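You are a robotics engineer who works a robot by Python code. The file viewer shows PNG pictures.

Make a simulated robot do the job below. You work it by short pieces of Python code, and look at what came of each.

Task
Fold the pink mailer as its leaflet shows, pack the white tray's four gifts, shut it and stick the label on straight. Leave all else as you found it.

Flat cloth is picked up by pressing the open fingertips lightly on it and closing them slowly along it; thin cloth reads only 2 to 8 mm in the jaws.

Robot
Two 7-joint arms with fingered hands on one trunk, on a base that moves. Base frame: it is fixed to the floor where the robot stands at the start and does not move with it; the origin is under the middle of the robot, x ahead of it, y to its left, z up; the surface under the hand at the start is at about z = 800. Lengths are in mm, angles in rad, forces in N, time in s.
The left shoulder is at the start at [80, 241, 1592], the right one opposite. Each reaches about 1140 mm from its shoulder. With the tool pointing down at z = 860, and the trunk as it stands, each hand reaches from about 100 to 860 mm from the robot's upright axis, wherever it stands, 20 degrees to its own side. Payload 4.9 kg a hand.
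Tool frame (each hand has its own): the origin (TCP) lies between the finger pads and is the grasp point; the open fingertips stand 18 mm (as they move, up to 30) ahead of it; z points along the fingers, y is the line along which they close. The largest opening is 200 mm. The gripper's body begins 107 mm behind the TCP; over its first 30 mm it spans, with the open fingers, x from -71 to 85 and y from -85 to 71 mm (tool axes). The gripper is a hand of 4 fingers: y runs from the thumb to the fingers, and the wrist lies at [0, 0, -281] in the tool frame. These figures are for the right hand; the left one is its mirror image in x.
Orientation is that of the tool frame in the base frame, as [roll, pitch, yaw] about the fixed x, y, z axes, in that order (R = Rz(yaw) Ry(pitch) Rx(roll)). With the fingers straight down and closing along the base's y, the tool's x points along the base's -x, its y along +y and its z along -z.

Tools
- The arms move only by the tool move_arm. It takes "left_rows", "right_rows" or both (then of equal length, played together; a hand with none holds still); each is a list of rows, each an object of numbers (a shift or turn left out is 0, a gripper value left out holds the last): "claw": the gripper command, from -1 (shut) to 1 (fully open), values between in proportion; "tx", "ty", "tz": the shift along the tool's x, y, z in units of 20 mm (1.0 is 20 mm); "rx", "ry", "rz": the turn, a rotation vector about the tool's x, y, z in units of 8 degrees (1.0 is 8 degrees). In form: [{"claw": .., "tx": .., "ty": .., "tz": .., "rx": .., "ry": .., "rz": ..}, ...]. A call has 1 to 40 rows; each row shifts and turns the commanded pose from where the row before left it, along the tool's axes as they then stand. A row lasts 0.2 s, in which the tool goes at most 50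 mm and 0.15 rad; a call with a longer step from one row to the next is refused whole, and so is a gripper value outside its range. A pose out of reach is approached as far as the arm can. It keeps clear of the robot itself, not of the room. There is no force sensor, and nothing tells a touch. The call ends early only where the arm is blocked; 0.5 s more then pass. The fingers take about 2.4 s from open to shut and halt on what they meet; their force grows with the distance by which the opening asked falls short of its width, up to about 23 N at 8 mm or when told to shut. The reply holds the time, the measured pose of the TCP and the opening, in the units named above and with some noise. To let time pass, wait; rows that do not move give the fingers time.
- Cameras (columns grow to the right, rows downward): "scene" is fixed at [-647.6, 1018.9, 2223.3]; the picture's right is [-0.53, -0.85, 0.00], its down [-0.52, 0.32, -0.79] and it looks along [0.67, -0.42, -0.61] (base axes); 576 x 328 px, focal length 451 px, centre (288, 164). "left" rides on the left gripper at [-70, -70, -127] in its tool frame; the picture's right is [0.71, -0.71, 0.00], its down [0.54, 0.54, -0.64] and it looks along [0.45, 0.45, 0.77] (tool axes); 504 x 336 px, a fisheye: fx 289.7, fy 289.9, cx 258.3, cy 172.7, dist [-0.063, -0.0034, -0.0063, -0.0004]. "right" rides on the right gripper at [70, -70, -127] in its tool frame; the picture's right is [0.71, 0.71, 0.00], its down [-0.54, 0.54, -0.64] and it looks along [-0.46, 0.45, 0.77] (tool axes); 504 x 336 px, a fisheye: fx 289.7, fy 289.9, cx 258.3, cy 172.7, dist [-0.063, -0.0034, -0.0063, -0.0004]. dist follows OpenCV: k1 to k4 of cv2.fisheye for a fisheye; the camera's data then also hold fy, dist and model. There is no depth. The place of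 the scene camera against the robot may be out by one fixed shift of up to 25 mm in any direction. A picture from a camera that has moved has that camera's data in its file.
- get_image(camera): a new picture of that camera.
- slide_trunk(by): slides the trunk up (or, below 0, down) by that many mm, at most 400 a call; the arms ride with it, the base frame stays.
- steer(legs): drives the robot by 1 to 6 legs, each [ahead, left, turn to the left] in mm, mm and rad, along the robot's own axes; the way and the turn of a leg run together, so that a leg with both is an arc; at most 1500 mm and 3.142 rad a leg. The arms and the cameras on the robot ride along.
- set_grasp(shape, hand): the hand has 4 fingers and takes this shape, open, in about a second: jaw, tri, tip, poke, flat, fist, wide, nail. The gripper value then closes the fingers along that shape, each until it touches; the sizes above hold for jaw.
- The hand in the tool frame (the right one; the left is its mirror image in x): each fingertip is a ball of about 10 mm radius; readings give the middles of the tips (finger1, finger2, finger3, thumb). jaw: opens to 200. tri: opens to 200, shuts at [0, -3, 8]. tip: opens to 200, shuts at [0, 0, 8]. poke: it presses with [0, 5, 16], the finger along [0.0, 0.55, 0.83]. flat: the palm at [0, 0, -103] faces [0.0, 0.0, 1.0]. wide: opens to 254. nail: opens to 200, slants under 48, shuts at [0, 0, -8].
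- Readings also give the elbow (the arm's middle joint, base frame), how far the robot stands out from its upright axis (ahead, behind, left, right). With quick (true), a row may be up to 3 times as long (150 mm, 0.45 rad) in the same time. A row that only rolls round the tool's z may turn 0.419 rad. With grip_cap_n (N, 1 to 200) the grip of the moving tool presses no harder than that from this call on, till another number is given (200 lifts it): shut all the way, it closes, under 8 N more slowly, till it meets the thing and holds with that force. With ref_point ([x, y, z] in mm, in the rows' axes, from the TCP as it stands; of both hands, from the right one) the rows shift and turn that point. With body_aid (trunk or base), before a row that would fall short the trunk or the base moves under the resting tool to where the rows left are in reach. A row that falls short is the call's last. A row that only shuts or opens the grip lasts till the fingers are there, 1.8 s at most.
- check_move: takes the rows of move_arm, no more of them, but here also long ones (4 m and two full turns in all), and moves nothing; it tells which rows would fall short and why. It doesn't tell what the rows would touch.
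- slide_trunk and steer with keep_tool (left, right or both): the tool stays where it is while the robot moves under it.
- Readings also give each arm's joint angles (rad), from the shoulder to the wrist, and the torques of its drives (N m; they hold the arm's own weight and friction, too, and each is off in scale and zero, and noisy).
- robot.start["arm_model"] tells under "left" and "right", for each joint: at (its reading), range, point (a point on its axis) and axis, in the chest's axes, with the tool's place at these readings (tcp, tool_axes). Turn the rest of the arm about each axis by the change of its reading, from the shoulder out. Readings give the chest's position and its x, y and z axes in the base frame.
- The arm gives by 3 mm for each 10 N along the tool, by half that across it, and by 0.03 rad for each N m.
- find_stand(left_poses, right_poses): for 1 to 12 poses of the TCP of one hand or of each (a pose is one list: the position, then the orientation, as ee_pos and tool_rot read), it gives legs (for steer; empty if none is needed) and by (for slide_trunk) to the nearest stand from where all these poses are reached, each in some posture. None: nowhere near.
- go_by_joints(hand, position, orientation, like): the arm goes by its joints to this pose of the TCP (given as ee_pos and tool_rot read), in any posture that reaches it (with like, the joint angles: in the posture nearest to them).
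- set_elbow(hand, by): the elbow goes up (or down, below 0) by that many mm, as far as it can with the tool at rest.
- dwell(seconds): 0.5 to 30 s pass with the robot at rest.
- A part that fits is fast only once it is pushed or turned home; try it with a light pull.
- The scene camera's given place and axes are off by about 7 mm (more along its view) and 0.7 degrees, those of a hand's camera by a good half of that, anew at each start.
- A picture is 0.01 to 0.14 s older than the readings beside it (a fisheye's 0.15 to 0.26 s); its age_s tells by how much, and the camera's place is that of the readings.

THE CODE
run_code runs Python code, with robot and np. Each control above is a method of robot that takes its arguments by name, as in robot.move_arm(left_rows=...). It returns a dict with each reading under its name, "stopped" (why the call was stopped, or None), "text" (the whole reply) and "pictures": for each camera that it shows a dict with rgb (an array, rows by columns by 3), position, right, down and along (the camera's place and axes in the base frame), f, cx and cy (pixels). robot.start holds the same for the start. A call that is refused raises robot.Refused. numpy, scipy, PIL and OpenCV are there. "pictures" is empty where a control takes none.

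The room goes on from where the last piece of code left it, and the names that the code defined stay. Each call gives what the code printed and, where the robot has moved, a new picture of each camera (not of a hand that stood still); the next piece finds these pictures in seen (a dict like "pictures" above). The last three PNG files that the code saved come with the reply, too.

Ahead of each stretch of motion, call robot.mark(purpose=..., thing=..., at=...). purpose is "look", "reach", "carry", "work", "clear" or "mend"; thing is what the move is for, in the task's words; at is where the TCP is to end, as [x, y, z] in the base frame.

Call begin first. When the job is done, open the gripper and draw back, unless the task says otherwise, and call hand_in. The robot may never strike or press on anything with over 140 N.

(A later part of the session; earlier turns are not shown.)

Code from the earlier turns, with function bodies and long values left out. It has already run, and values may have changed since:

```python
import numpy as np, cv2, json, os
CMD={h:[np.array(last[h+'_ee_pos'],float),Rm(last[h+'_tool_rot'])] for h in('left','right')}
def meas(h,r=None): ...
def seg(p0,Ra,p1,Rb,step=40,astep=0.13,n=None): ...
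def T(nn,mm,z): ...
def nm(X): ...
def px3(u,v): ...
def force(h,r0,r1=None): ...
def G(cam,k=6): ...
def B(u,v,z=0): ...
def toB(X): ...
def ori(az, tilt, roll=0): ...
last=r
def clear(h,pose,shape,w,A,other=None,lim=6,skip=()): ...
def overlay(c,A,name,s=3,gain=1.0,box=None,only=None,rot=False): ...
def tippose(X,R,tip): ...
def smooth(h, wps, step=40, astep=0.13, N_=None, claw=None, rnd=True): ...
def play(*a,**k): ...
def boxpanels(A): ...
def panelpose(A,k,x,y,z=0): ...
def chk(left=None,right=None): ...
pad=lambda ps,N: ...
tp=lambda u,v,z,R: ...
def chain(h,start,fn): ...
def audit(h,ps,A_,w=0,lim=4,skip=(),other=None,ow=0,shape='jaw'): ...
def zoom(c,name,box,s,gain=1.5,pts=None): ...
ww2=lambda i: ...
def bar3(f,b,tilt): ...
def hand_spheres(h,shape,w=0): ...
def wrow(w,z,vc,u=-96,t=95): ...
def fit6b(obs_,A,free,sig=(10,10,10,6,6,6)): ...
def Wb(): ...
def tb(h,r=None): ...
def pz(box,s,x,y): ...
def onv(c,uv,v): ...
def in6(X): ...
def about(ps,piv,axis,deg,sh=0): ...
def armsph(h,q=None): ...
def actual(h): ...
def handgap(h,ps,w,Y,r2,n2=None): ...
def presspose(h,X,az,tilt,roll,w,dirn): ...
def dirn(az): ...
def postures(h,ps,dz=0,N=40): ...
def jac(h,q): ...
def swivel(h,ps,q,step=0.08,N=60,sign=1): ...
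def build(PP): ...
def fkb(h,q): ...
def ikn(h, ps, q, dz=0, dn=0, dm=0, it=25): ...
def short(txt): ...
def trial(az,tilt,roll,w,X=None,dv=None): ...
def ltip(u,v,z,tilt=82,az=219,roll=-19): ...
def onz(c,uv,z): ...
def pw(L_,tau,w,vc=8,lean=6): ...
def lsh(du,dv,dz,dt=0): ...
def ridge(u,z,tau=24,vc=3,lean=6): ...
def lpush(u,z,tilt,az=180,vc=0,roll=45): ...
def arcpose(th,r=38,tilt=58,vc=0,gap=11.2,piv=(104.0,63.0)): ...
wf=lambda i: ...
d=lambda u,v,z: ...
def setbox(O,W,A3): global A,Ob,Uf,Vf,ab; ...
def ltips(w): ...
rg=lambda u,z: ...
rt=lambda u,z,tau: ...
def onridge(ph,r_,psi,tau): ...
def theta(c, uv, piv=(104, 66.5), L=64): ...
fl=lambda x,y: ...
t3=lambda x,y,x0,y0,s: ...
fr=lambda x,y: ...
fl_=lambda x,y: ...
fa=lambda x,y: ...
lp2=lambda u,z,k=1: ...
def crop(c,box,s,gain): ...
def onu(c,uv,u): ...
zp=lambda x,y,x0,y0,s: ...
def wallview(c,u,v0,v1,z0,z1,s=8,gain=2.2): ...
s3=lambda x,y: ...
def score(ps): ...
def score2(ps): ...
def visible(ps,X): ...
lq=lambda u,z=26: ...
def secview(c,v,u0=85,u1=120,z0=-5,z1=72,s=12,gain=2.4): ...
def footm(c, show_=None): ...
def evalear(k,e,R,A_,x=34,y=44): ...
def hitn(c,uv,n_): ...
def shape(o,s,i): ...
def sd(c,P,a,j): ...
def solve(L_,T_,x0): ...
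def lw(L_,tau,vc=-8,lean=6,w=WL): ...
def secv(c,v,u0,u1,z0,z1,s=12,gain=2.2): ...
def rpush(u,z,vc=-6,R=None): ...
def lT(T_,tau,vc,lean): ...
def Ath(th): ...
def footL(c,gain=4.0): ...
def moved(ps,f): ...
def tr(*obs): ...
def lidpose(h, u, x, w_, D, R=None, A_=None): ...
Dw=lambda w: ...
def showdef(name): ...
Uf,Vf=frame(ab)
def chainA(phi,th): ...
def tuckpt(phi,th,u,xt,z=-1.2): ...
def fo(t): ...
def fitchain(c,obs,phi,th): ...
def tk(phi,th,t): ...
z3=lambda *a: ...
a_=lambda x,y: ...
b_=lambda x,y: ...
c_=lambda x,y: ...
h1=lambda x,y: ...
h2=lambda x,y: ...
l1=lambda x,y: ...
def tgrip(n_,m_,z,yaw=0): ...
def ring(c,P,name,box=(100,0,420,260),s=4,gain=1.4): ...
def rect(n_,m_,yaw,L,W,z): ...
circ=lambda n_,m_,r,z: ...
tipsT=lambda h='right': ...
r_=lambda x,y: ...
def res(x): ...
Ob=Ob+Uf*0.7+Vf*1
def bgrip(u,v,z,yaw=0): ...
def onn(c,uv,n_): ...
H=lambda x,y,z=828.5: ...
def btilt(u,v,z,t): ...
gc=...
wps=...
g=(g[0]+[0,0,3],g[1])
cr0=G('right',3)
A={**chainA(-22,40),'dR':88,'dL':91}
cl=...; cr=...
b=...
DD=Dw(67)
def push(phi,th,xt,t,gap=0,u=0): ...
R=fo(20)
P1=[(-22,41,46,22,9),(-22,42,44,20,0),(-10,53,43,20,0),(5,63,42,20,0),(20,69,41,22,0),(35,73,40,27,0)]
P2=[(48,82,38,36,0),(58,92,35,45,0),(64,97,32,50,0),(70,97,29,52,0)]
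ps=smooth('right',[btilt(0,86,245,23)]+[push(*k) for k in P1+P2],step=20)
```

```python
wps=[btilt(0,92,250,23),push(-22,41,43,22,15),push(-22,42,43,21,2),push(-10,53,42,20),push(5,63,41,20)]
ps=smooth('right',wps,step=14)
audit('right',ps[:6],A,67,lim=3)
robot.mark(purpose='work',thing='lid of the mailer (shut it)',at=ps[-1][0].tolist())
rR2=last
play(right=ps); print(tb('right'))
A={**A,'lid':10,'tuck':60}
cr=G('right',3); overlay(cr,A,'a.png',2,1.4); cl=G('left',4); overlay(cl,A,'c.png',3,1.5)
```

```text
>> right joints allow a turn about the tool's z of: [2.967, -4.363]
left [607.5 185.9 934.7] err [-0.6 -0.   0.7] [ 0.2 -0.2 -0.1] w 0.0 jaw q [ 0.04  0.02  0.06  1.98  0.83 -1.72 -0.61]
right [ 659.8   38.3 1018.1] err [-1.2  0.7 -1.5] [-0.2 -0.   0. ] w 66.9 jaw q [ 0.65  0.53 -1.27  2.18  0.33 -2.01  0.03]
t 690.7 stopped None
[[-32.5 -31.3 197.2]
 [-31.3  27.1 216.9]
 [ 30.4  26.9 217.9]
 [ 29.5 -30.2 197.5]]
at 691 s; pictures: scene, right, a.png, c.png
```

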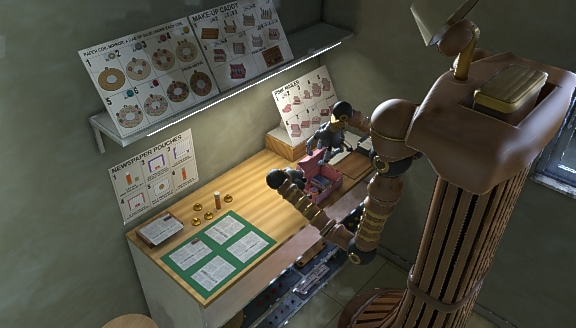

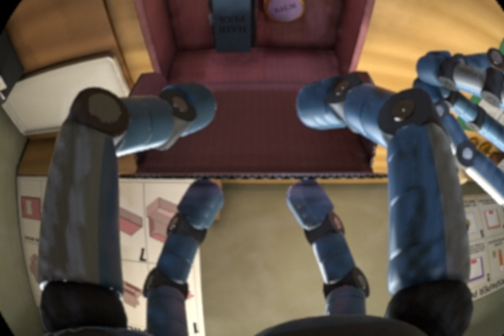

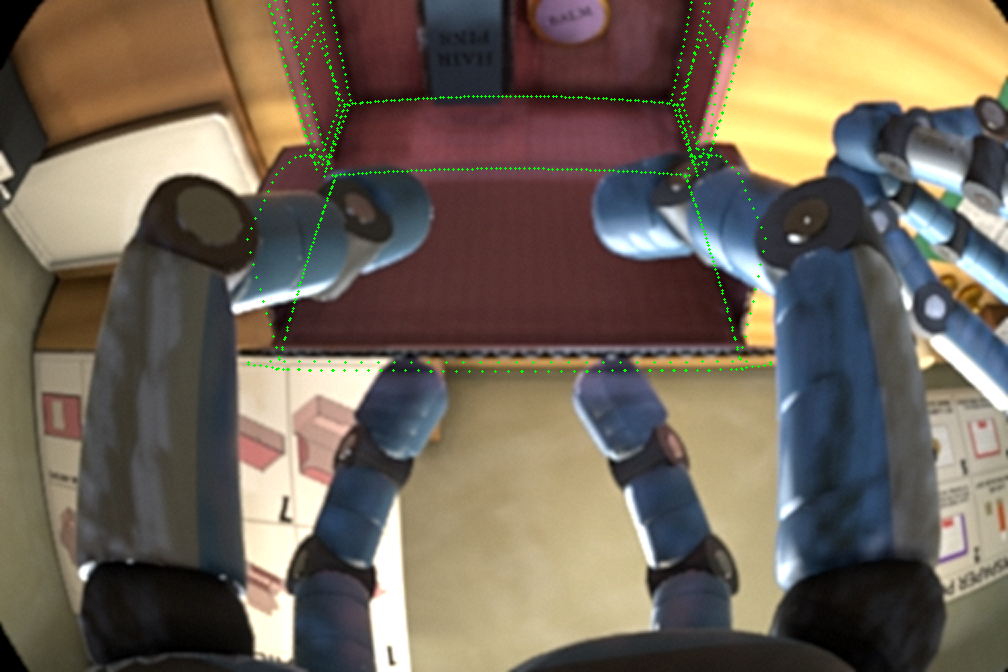

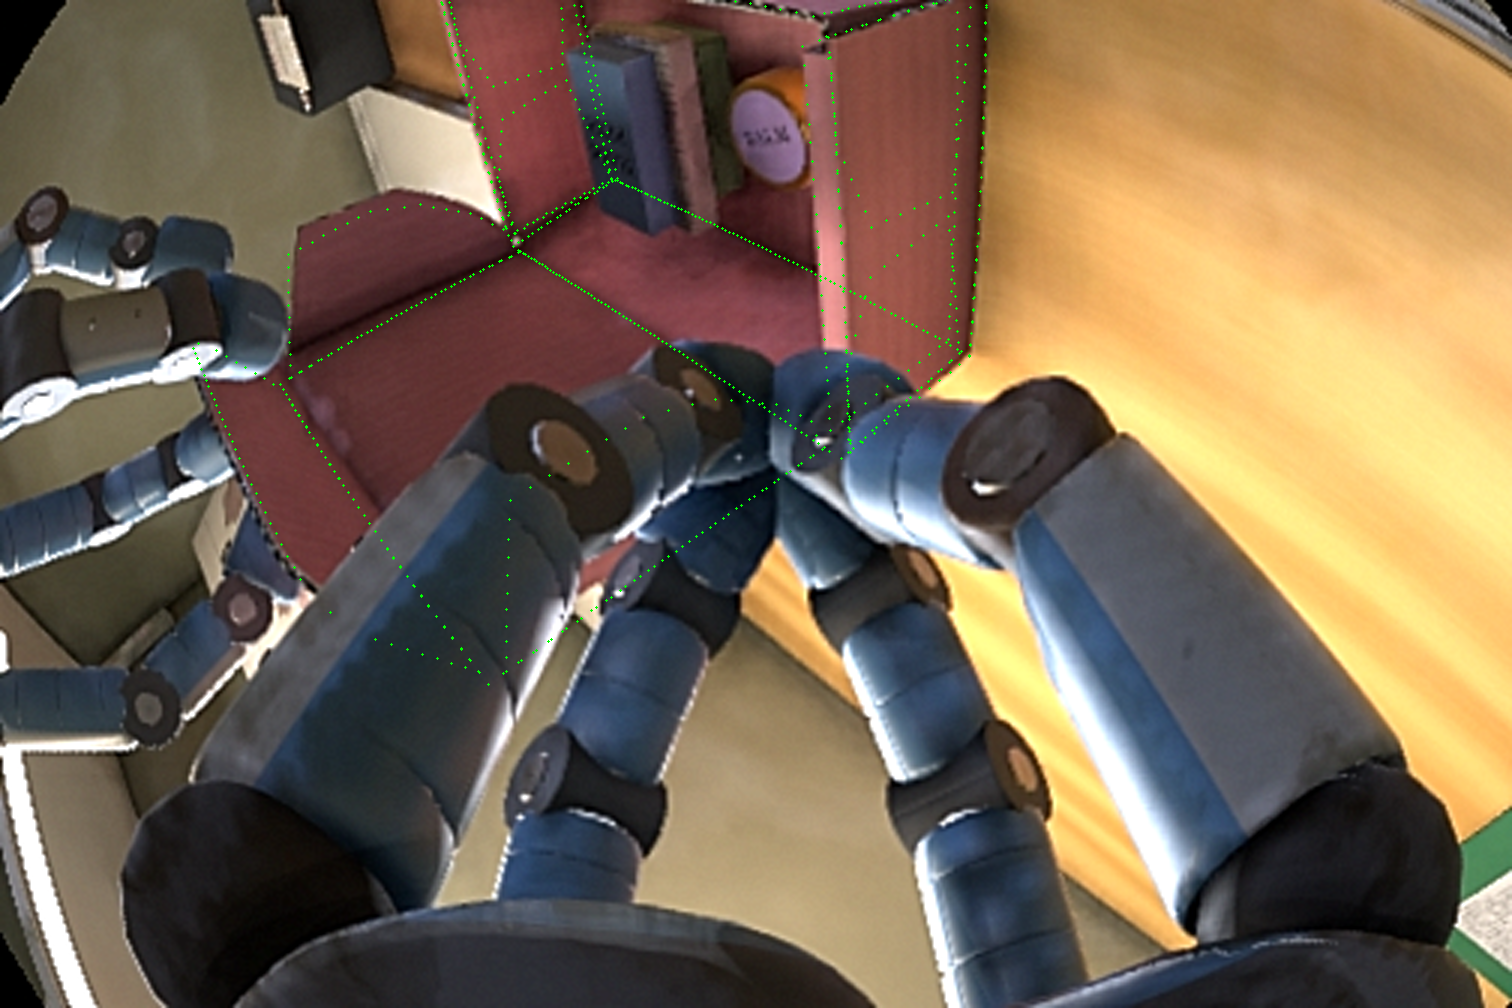

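```python
A35=chainA(35,73)
def lstop(az,t,roll,z=40,u=-3,A_=None):
    R=ori(az,t,roll)
    for v in np.arange(125,70,-.5):
        q=tp(u,v,z,R); c=clear('left',q,'jaw',0,A_ or chainA(50,85),lim=0.01)
        if c: return q,v,c
for az,t,roll in [(160,33,-25),(150,33,-15),(150,30,-15),(140,28,-5)]:
    q,v,c=lstop(az,t,roll); q2=tp(-3,v+10,40,q[1])
    print(az,t,roll,v,c,clear('left',q2,'jaw',0,A35,lim=12)[:4],short(chk(left=smooth('left',[tp(-165,70,115,ori(185,45,10)),tp(-120,130,95,ori(168,38,-12)),q2]))))
```

```text
160 33 -25 104.0 [('B', 'f1m', 0)] [('B', 'f1m', 10), ('lid', 'f1m', 10), ('lid', 'f1p', 12)] every row is in reach
150 33 -15 100.0 [('B', 'f1m', 0)] [('B', 'f1m', 10), ('lid', 'f1m', 10)] every row is in reach
150 30 -15 100.5 [('B', 'f1m', 0)] [('B', 'f1m', 10), ('lid', 'f1m', 10)] every row is in reach
140 28 -5 98.5 [('B', 'f1m', 0)] [('B', 'f1m', 10), ('lid', 'f1m', 10)] every row is in reach
at 691 s; pictures: scene
```

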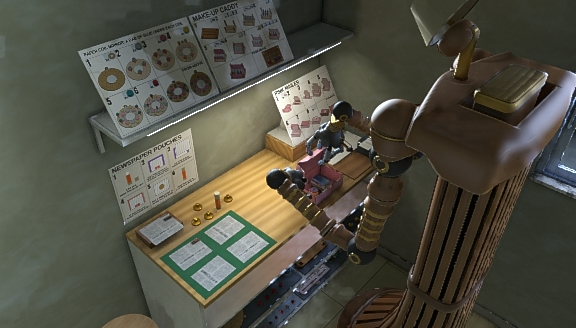

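```python
RLs=ori(150,33,-15)
lw_=[tp(-168,55,118,ori(188,46,14)),tp(-140,125,98,ori(170,40,-8)),tp(-60,132,62,ori(155,35,-14)),tp(-3,108,40,RLs)]
lp=smooth('left',lw_,step=28)
rp=smooth('right',[push(20,69,40,23),push(36,74,39,29)],step=12); n1=len(rp)
N_=max(len(lp),len(rp)); rp=pad(rp,N_); lp=pad(lp,N_)
Ai=lambda i:chainA(8+28*min(1,(i+1)/n1),60+13*min(1,(i+1)/n1))
b=audit('left',lp,Ai,0,lim=6,other=rp,ow=67); txt=short(chk(left=lp,right=rp)); print(N_,n1,txt)
if not b and 'every' in txt:
    robot.mark(purpose='work',thing='lid of the mailer (shut it; left hand goes behind the box as a stop)',at=rp[-1][0].tolist())
    play(left=lp,right=rp); print(tb('right'),tb('left'),nm(np.array(last['right_elbow'])))
    A={**A,'lid':41,'tuck':72}
    cr=G('right',3); overlay(cr,A,'a.png',3,1.6); cl=G('left',4); overlay(cl,A,'b.png',3,1.5); cs=G('scene',4); overlay(cs,A,'c.png',6,1.2,box=(250,110,400,230))
```

```text
14 8 every row is in reach
  >> left joints allow a turn about the tool's z of: [1.047, -5.236]
  >> right joints allow a turn about the tool's z of: [3.316, -4.712]
left [768.4  77.2 853.4] err [0.2 0.9 2.9] [ 0.3 -0.1 -0.1] w 0.0 jaw q [-0.1   0.65 -0.26  1.    0.72 -1.71 -1.95]
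right [591.4  17.  961.4] err [-0.7 -0.6 -0.4] [-0.2 -0.2  0.2] w 67.5 jaw q [ 1.21  0.41 -1.95  2.34  0.01 -1.81  0.03]
t 694.5 stopped None
[[-31.1 -99.8 136.4]
 [-30.8 -45.6 166.6]
 [ 31.7 -45.5 166.2]
 [ 31.  -98.6 136.9]] [[ -7.9 100.9  42. ]
 [  2.2 101.6  48.5]
 [  4.6 113.9  44.1]
 [ -7.8 112.4  39.6]] [ 221.3 -441.5 1023.4]
at 695 s; pictures: scene, right, left, a.png, b.png, c.png
```

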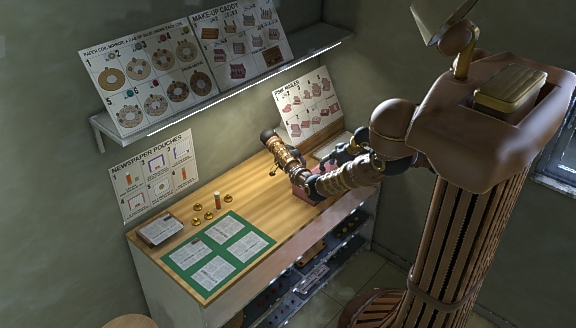

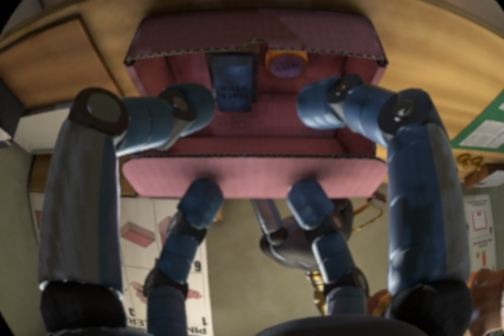

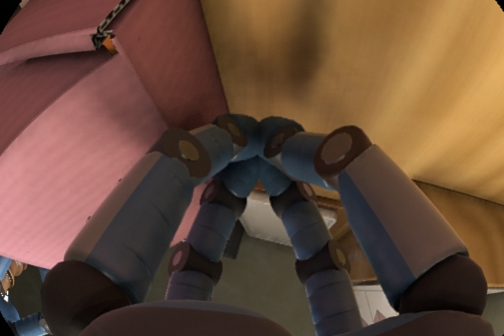

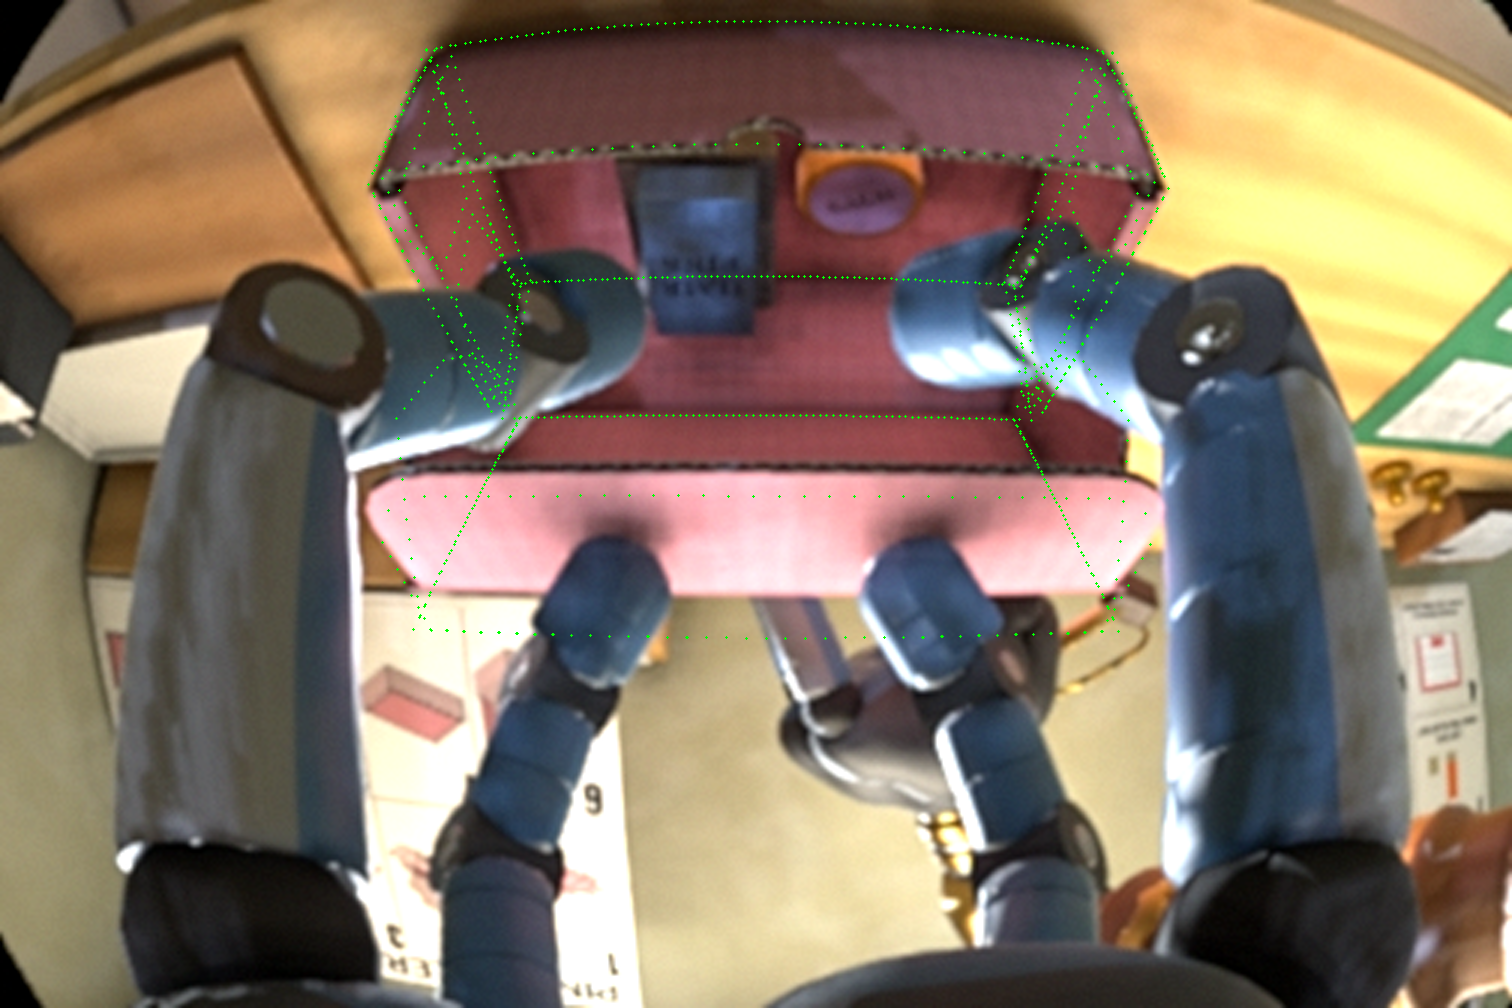

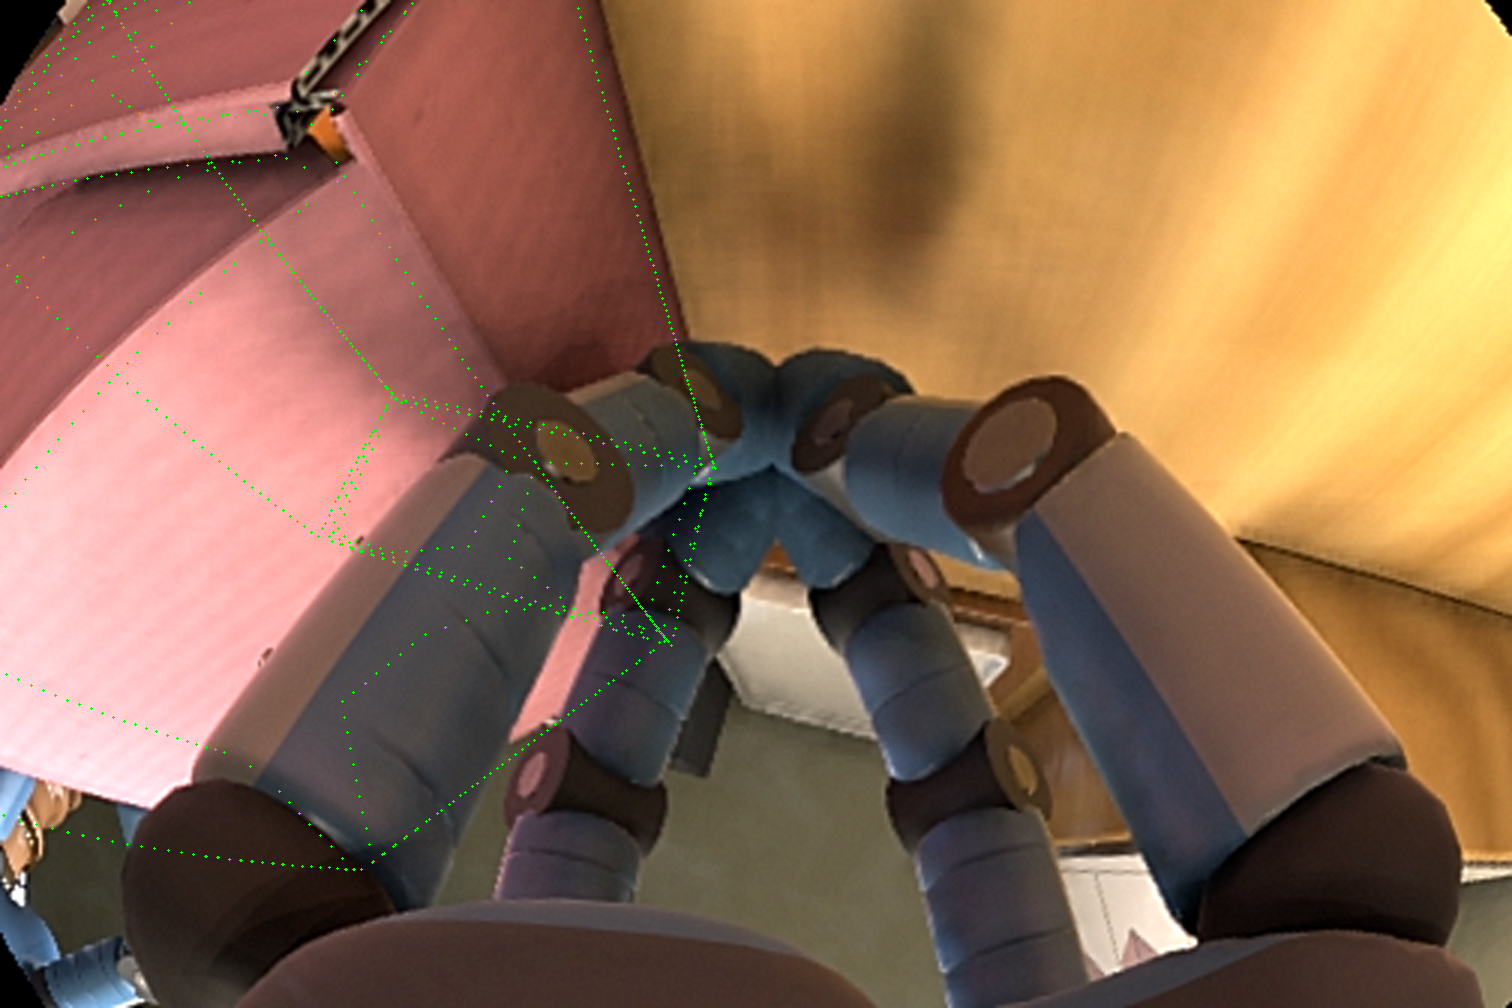

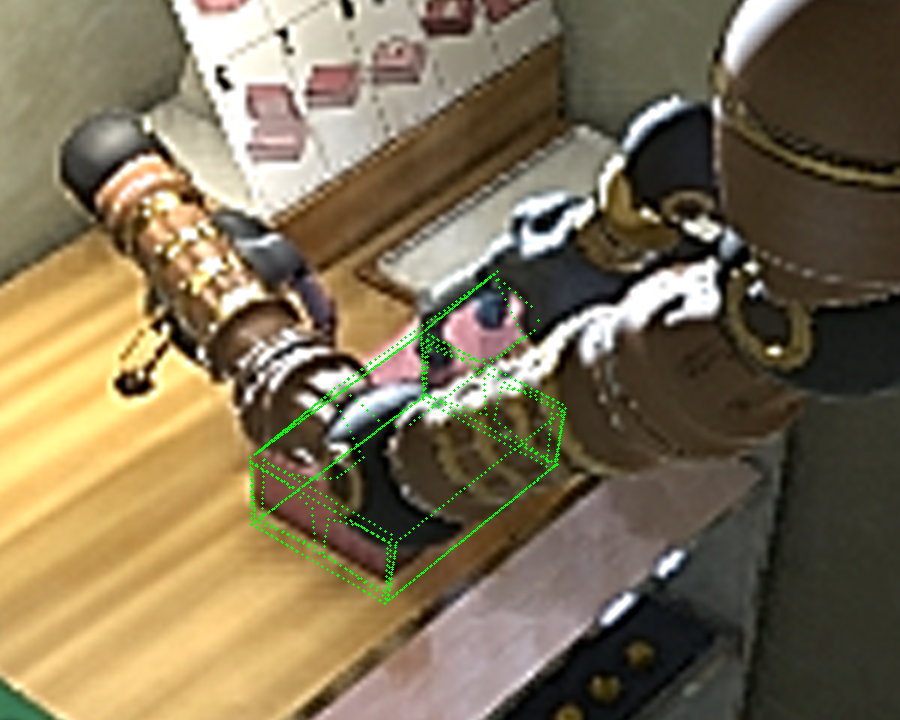

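```python
def tipsontuck(A3,O=None):
    M=boxpanels(A3)['tuck'][0]; tips=tb('right')-(toB(O) if O is not None else 0); return ((tips-M[:3,3])@M[:3,:3]).round(1)
obs=[(cr,('tuck',93,0),(415,590)),(cr,('tuck',-93,0),(1110,594)),(cr,('tuck',0,57),(768,466)),(cr,('tuck',93,42),(366,508)),(cr,('tuck',-93,42),(1165,505)),(cr,('F',-106,63.5),(375,178)),(cr,('F',106,63.5),(1160,178)),(cr,('F',-106,0),(432,55)),(cr,('F',106,0),(1108,58)),(cl,('lid',-98.5,0),(350,160))]
O,W,A3=fit6b(obs,chainA(42,62),['lid','tuck','F'],sig=(2,3,1,.1,.1,1))
print(tipsontuck(A3,O),toB(panelpose(A3,'tuck',0,57)[0]).round(1))
print(onz(cl,px3(602,0),-2.5),onz(cl,px3(690,335),-2.5))
overlay(cr,A3,'a.png',3,1.6,box=(100,0,420,240))
```

```text
d [-0.1  1.6  0.4 -0.   0.   0.2] {'lid': 47.2, 'tuck': 59.3, 'F': 84.7} rms 1.0 [2.0, 0.3, 0.1, -0.4, -0.5, -0.4, -0.2, -0.5, 0.7, 0.7, -0.4, -0.0, 0.7, 0.5, 1.5, -0.7, -2.3, -1.2, -0.0, 1.9]
[[-31.   90.    5.7]
 [-30.7  30.9 -13.1]
 [ 31.8  30.9 -12.7]
 [ 31.1  88.8   5.4]] [  0.  -70.2 148.2]
[-75.11420939  71.07032648  -2.5       ] [31.96766489 70.80903432 -2.5       ]
at 695 s; pictures: a.png
```

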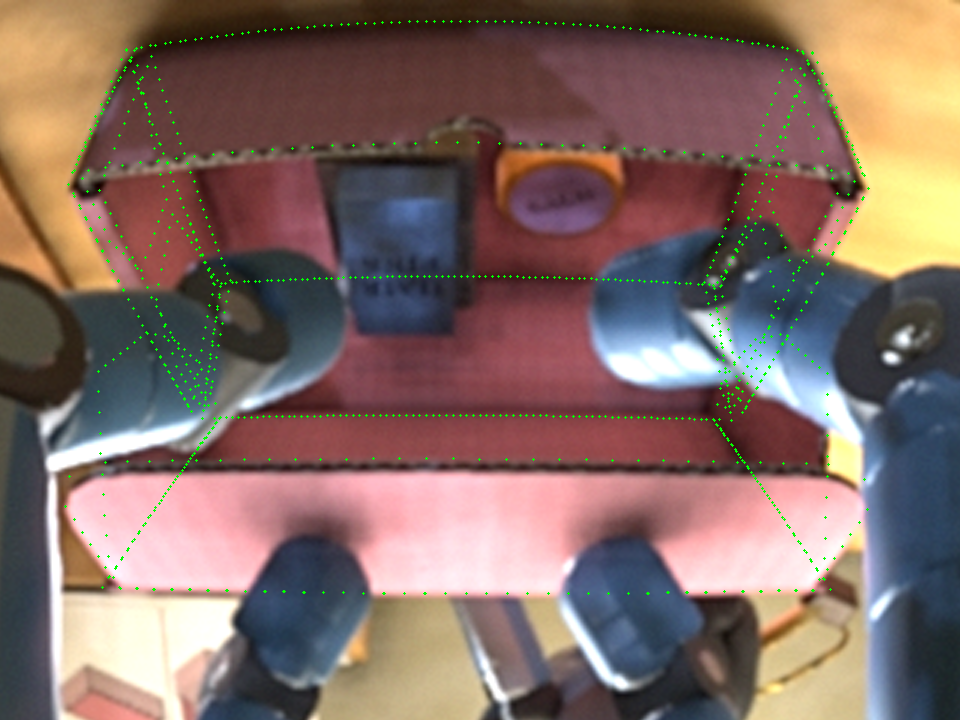

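```python
Ob=Ob+Vf*1.5; A={**A,'lid':47.2,'tuck':59.3}
lp=seg(*CMD['left'],*tp(-3,100,38,RLs),n=2)
rw=[push(43.5,69,30,33),push(46,81,29,38),push(51,92,29,43)]
rp=[tuple(CMD['right'])]+smooth('right',rw,step=6,astep=0.07)
txt=short(chk(left=pad(lp,len(rp)),right=rp)); print(len(rp),txt, [toB(q[0]).round().tolist() for q in rw])
print(short(chk(right=smooth('right',rw+[push(60,98,28,48),push(70,98,26,50)]))))
if 'every' in txt:
    robot.mark(purpose='work',thing='tuck flap of the lid (push it in)',at=rp[-1][0].tolist())
    rL2=last
    play(left=lp,right=rp); print(tb('right'),tb('left').mean(0),force('left',rL2),nm(np.array(last['right_elbow'])))
    A={**A,'lid':56,'tuck':92}
    cr=G('right',3); overlay(cr,A,'a.png',3,1.6); cl=G('left',3); overlay(cl,A,'b.png',2,1.5)
```

```text
9 every row is in reach [[-0.0, -79.0, 147.0], [0.0, -80.0, 133.0], [0.0, -83.0, 114.0]]
every row is in reach
  >> left joints allow a turn about the tool's z of: [1.047, -5.236]
  >> right joints allow a turn about the tool's z of: [2.967, -4.712]
left [762.6  74.3 852. ] err [ 0.6 -0.2  3.5] [ 0.4 -0.2 -0.3] w 0.0 jaw q [-0.1   0.64 -0.26  1.02  0.72 -1.72 -1.94]
right [582.6  14.9 916.7] err [-3.  -0.8 -0.5] [ 0.  -0.3  0.3] w 67.5 jaw q [ 1.34  0.6  -2.34  2.3  -0.26 -1.51  0.33]
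t 696.7 stopped None
[[ -31.5 -104.4   86.6]
 [ -31.2  -59.1  129.1]
 [  29.4  -58.   129.1]
 [  30.5 -103.1   87.2]] [-1.325 99.55  42.15 ] [2.5 1.7 1.2] [ 209.9 -517.9 1052.9]
at 697 s; pictures: scene, right, left, a.png, b.png
```

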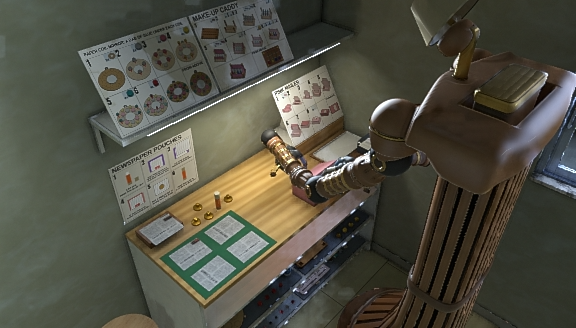

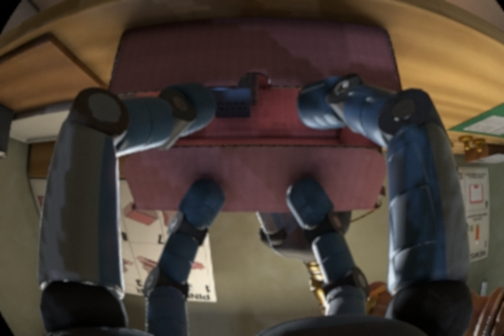

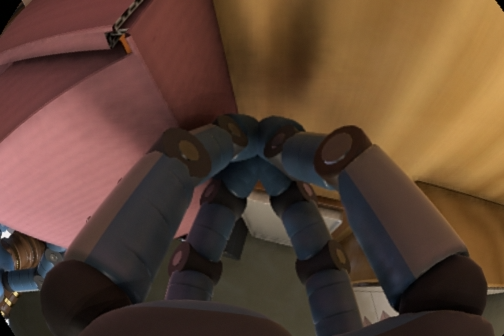

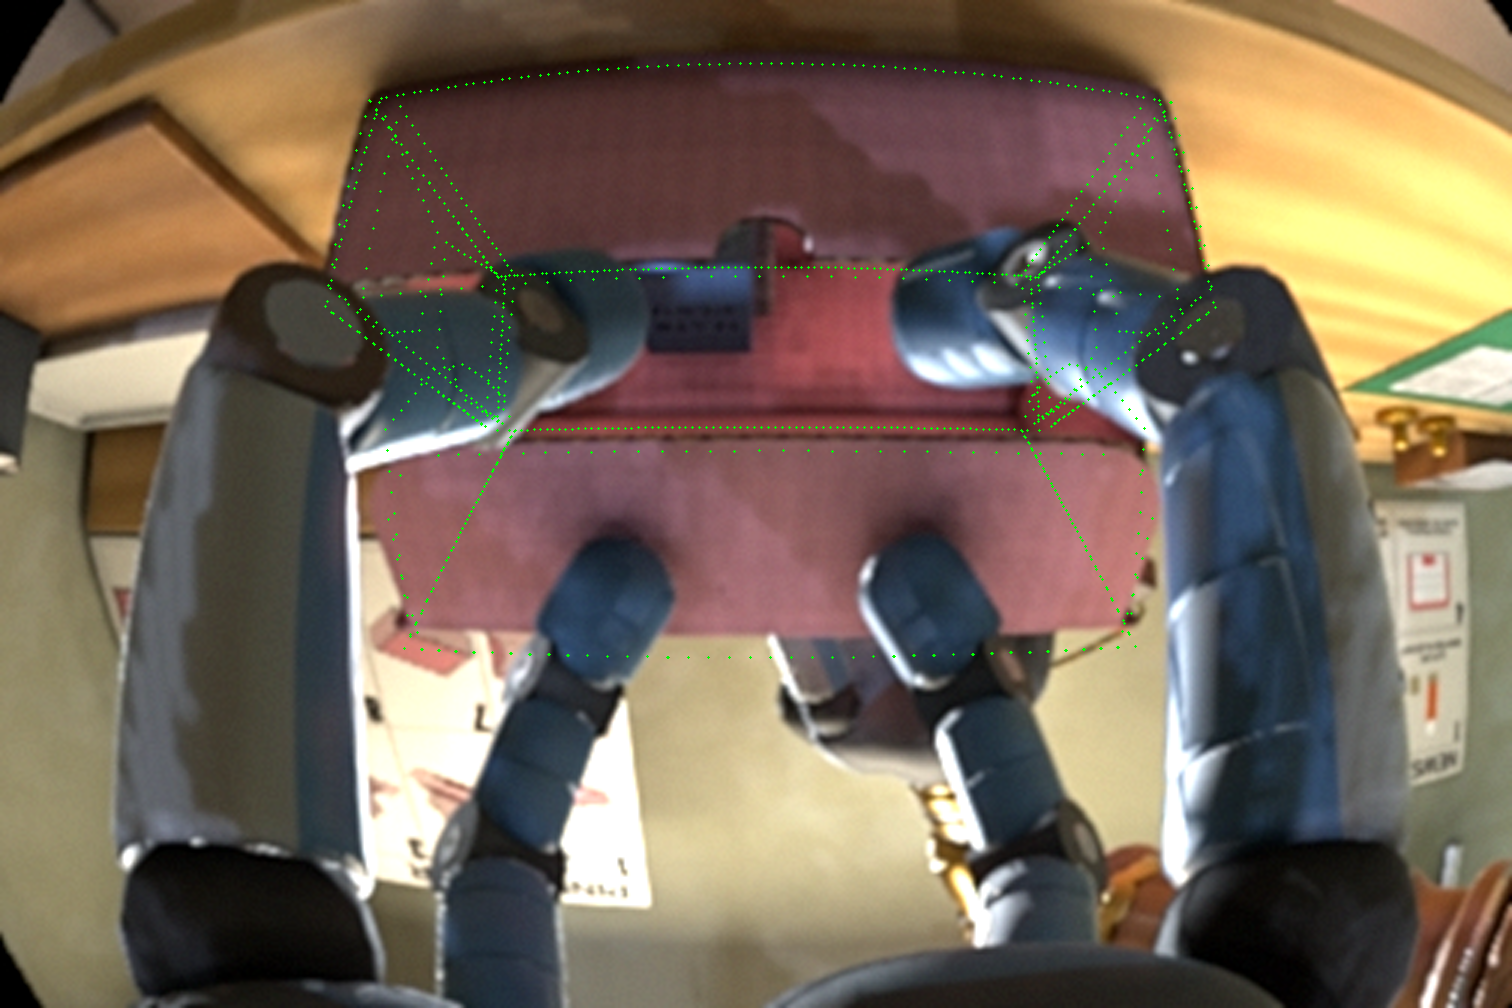

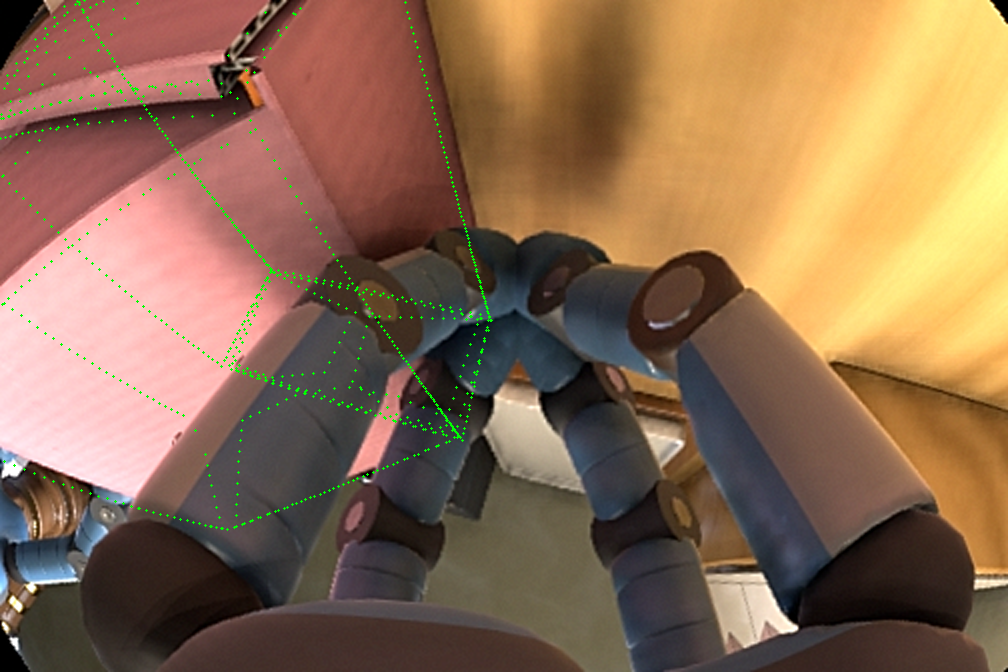

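```python
zoom(cr,'a.png',(100,70,410,230),5,2.0)
obs=[(cr,('tuck',93,0),(405,620)),(cr,('tuck',-93,0),(1125,620)),(cr,('tuck',0,57),(768,436)),(cr,('tuck',93,40),(368,490)),(cr,('F',-106,63.5),(330,275)),(cr,('F',106,63.5),(1208,275)),(cr,('F',-106,0),(378,98)),(cr,('F',106,0),(1160,98)),(cl,('lid',-98.5,0),z3(260,106,0,0,2))]
O,W,A3=fit6b(obs,chainA(53,88),['lid','tuck','F'],sig=(2,3,1,.1,.1,1))
print(tipsontuck(A3,O),toB(panelpose(A3,'tuck',0,57)[0]).round(1),toB(panelpose(A3,'F',0,63.5)[0]).round(1),last['stands out'])
```

```text
d [ 0.3  0.1 -2.3  0.   0.   0.3] {'lid': 59.4, 'tuck': 78.9, 'F': 80.6} rms 1.6 [2.4, -0.7, -0.6, -1.0, -0.1, -1.3, 0.6, 1.9, -2.7, 2.1, 2.4, 1.9, 0.9, -1.4, -1.2, -1.5, -0.0, 2.1]
[[-31.8  86.7 -12.7]
 [-31.5  24.6 -12.7]
 [ 29.1  23.8 -11.9]
 [ 30.2  85.4 -12.3]] [  0.  -74.2 100. ] [ -0.  -77.9  62.6] [834.0, 300.0, 325.0, 543.0]
at 697 s; pictures: a.png
```

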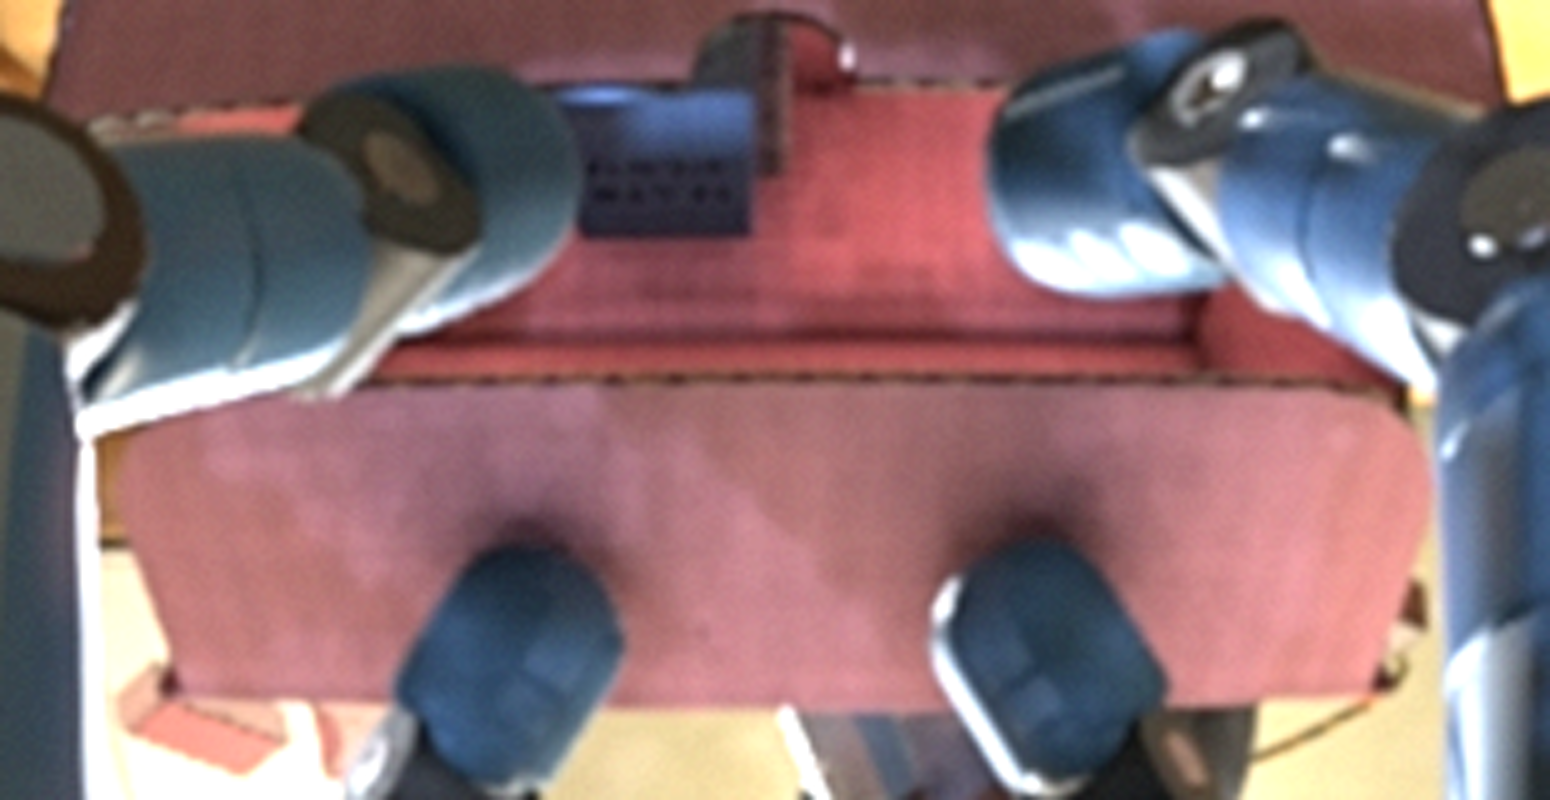

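```python
def ballpose(v,z,t,u=0):
    R=fo(t); yb=R@np.array([-1,1,0])/2**.5; return tippose(B(u,v,z)-yb*DD/2,R,[0,0,8])
def ballcmd():
    p,R=CMD['right']; return toB(p+R@[0,0,8]+R@np.array([-1,1,0])/2**.5*DD/2).round(1)
b0=ballcmd(); print(b0)
g=ballpose(b0[1]+10.5,b0[2]-6.5,40)
robot.mark(purpose='work',thing='tuck flap of the lid (push it in)',at=g[0].tolist())
play(right=seg(*CMD['right'],*g,n=3)); print(tb('right'),tb('left').mean(0),force('left',rL2),nm(np.array(last['right_elbow'])),last['stands out'])
A={**A,'lid':60,'tuck':93}
cr=G('right',3); overlay(cr,A,'a.png',3,1.6); cl=G('left',3); overlay(cl,A,'b.png',2,1.5)
```

```text
[ -0.  -55.4 129.4]
  >> right joints allow a turn about the tool's z of: [2.967, -4.712]
left [762.6  74.3 852. ] err [ 0.6 -0.2  3.5] [ 0.4 -0.2 -0.3] w 0.0 jaw q [-0.1   0.64 -0.26  1.02  0.72 -1.72 -1.94]
right [591.8  15.3 912.6] err [-3.2 -3.1  0.3] [ 0.1 -0.5  0.3] w 67.1 jaw q [ 1.33  0.56 -2.28  2.28 -0.2  -1.53  0.26]
t 697.8 stopped None
[[-29.4 -96.7  83.4]
 [-28.  -49.9 123.1]
 [ 31.4 -50.3 123. ]
 [ 32.6 -95.4  83.9]] [-1.325 99.55  42.15 ] [4.3 0.5 1. ] [ 210.6 -505.8 1043.7] [834.0, 300.0, 325.0, 531.0]
at 698 s; pictures: scene, right, a.png, b.png
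```

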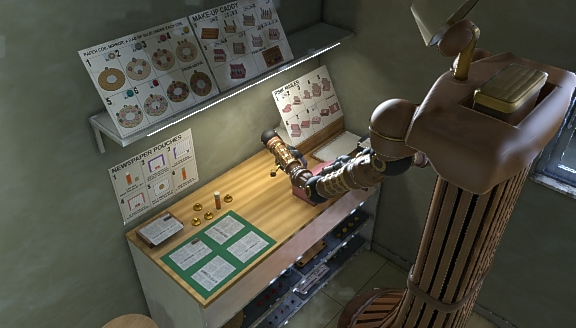

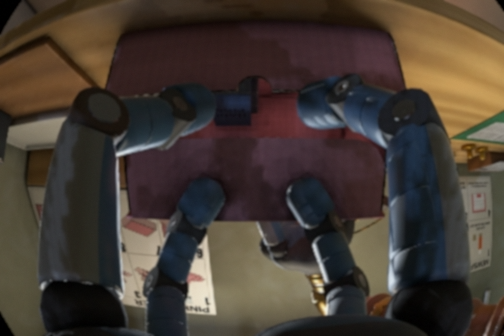

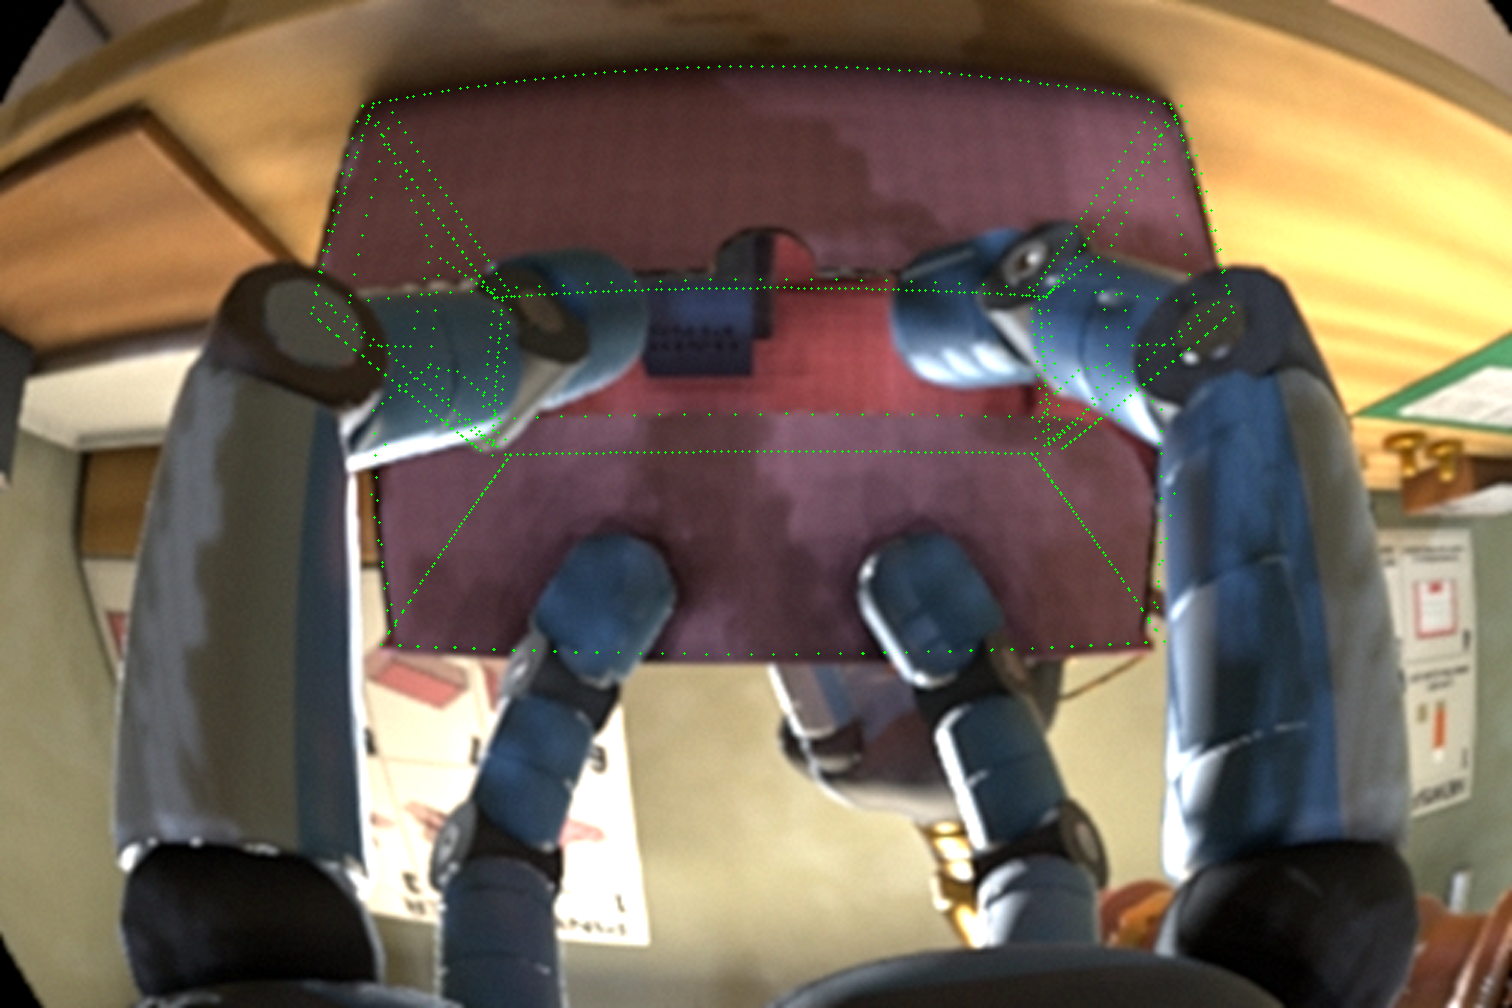

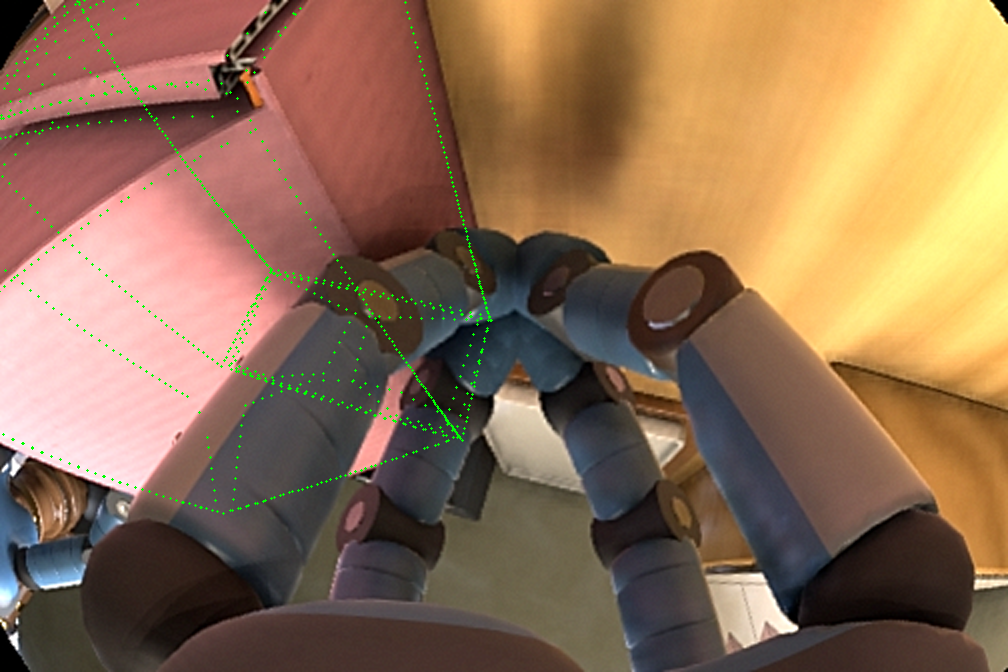

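```python
obs=[(cr,('tuck',93,0),(390,645)),(cr,('tuck',-93,0),(1145,648)),(cr,('tuck',0,57),(768,416)),(cr,('tuck',93,40),(381,480)),(cr,('tuck',-93,40),(1156,480)),(cr,('F',106,63.5),(1222,290)),(cr,('F',-106,0),(368,103)),(cr,('F',106,0),(1175,103)),(cl,('lid',-98.5,0),z3(260,106,0,0,2))]
O,W,A3=fit6b(obs,chainA(54,98),['lid','tuck'],sig=(2,3,1,.1,.1,1))
tt=tipsontuck(A3,O); print(tt,toB(panelpose(A3,'tuck',0,57)[0]).round(1),toB(panelpose(A3,'F',0,63.5)[0]).round(1))
b0=ballcmd(); Hh=np.array([73,63.3]); rv=b0[1:]-Hh; print(b0,np.hypot(*rv))
def arc(dphi,t,dr=0):
    a=np.radians(dphi); q=np.array([[np.cos(a),-np.sin(a)],[np.sin(a),np.cos(a)]])@rv*(1+dr/np.hypot(*rv))+Hh; return q
for dp in (0,6,12,18,22): 
    q=arc(dp,0); A_={**A3,'lid':A3['lid']+dp}; print(dp,q.round(1),toB(panelpose(A_,'tuck',0,57,-2.4)[0]).round(1),clear('right',ballpose(q[0]-5,q[1],38),'jaw',67,A_,lim=8,skip=('tuck',)))
```

```text
d [ 0.7 -0.8 -1.3 -0.   0.   0.4] {'lid': 59.2, 'tuck': 106.0} rms 1.51 [2.1, 0.1, -0.7, -1.3, 0.0, -2.3, 0.4, 1.7, 0.1, 1.0, 1.6, 2.0, 0.7, -0.7, -2.2, -1.8, -1.1, 3.0]
[[-30.1  72.8 -41.2]
 [-28.7  19.6 -10.7]
 [ 30.7  19.9 -11. ]
 [ 31.9  71.9 -40.2]] [ -0.  -51.8  85.6] [ -0.  -73.   63.3]
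[ -0.  -44.9 122.9] 132.1081753715492
0 [-44.9 122.9] [ -0.  -54.   86.4] []
6 [-50.5 110.2] [  0.  -55.7  73. ] [('lid', 'f3d', 7), ('lid', 'f2d', 7)]
12 [-54.7  97.1] [  0.  -56.1  59.5] [('lid', 'f3d', 6), ('lid', 'f2d', 6), ('lid', 'f3m', 7), ('lid', 'f2m', 7)]
18 [-57.5  83.5] [  0. -55.  46.] [('lid', 'f3d', 4), ('lid', 'f2d', 4), ('lid', 'f3m', 5), ('lid', 'f2m', 5)]
22 [-58.6  74.4] [ -0.  -53.4  37.1] [('lid', 'f3d', 2), ('lid', 'f2d', 2), ('lid', 'f3m', 3), ('lid', 'f2m', 3), ('F', 'f2tip', 4), ('F', 'f3tip', 4), ('F', 'f3d', 8), ('F', 'f2d', 8)]
at 698 s; pictures: none, as the robot has not moved
```

```python
ps=[ballpose(*arc(dp,0,dr),t) for dp,dr,t in [(3,1,40),(6,1.5,39.5),(9,2,39),(12,2,39),(15,2,39),(18,2.5,39)]]
robot.mark(purpose='work',thing='lid of the mailer (tuck flap into the front)',at=ps[-1][0].tolist())
print(short(chk(right=ps)))
play(right=ps); print(tb('right'),tb('left').mean(0),force('left',rL2),nm(np.array(last['right_elbow'])),last['stands out'])
A={**A,'lid':77,'tuck':98}
cr=G('right',3); overlay(cr,A,'a.png',3,1.8); cl=G('left',3); overlay(cl,A,'b.png',2,1.5)
```

```text
every row is in reach
  >> right joints allow a turn about the tool's z of: [2.793, -4.712]
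left [762.6  74.3 851.9] err [ 0.6 -0.2  3.4] [ 0.3 -0.2 -0.2] w 0.0 jaw q [-0.1   0.64 -0.26  1.02  0.72 -1.72 -1.94]
right [577.8  12.9 872.3] err [-2.4 -1.3 -1.5] [ 0.  -0.7  0.3] w 67.7 jaw q [ 1.34  0.59 -2.36  2.22 -0.22 -1.47  0.34]
t 699.5 stopped None
[[ -30.9 -111.2   43.3]
 [ -32.3  -61.4   82.1]
 [  31.2  -62.6   82.9]
 [  31.1 -109.9   44. ]] [-1.3  99.55 42.05] [4.3 0.6 1.1] [ 208.  -514.3 1047.4] [834.0, 300.0, 325.0, 541.0]
at 700 s; pictures: scene, right, a.png, b.png
```

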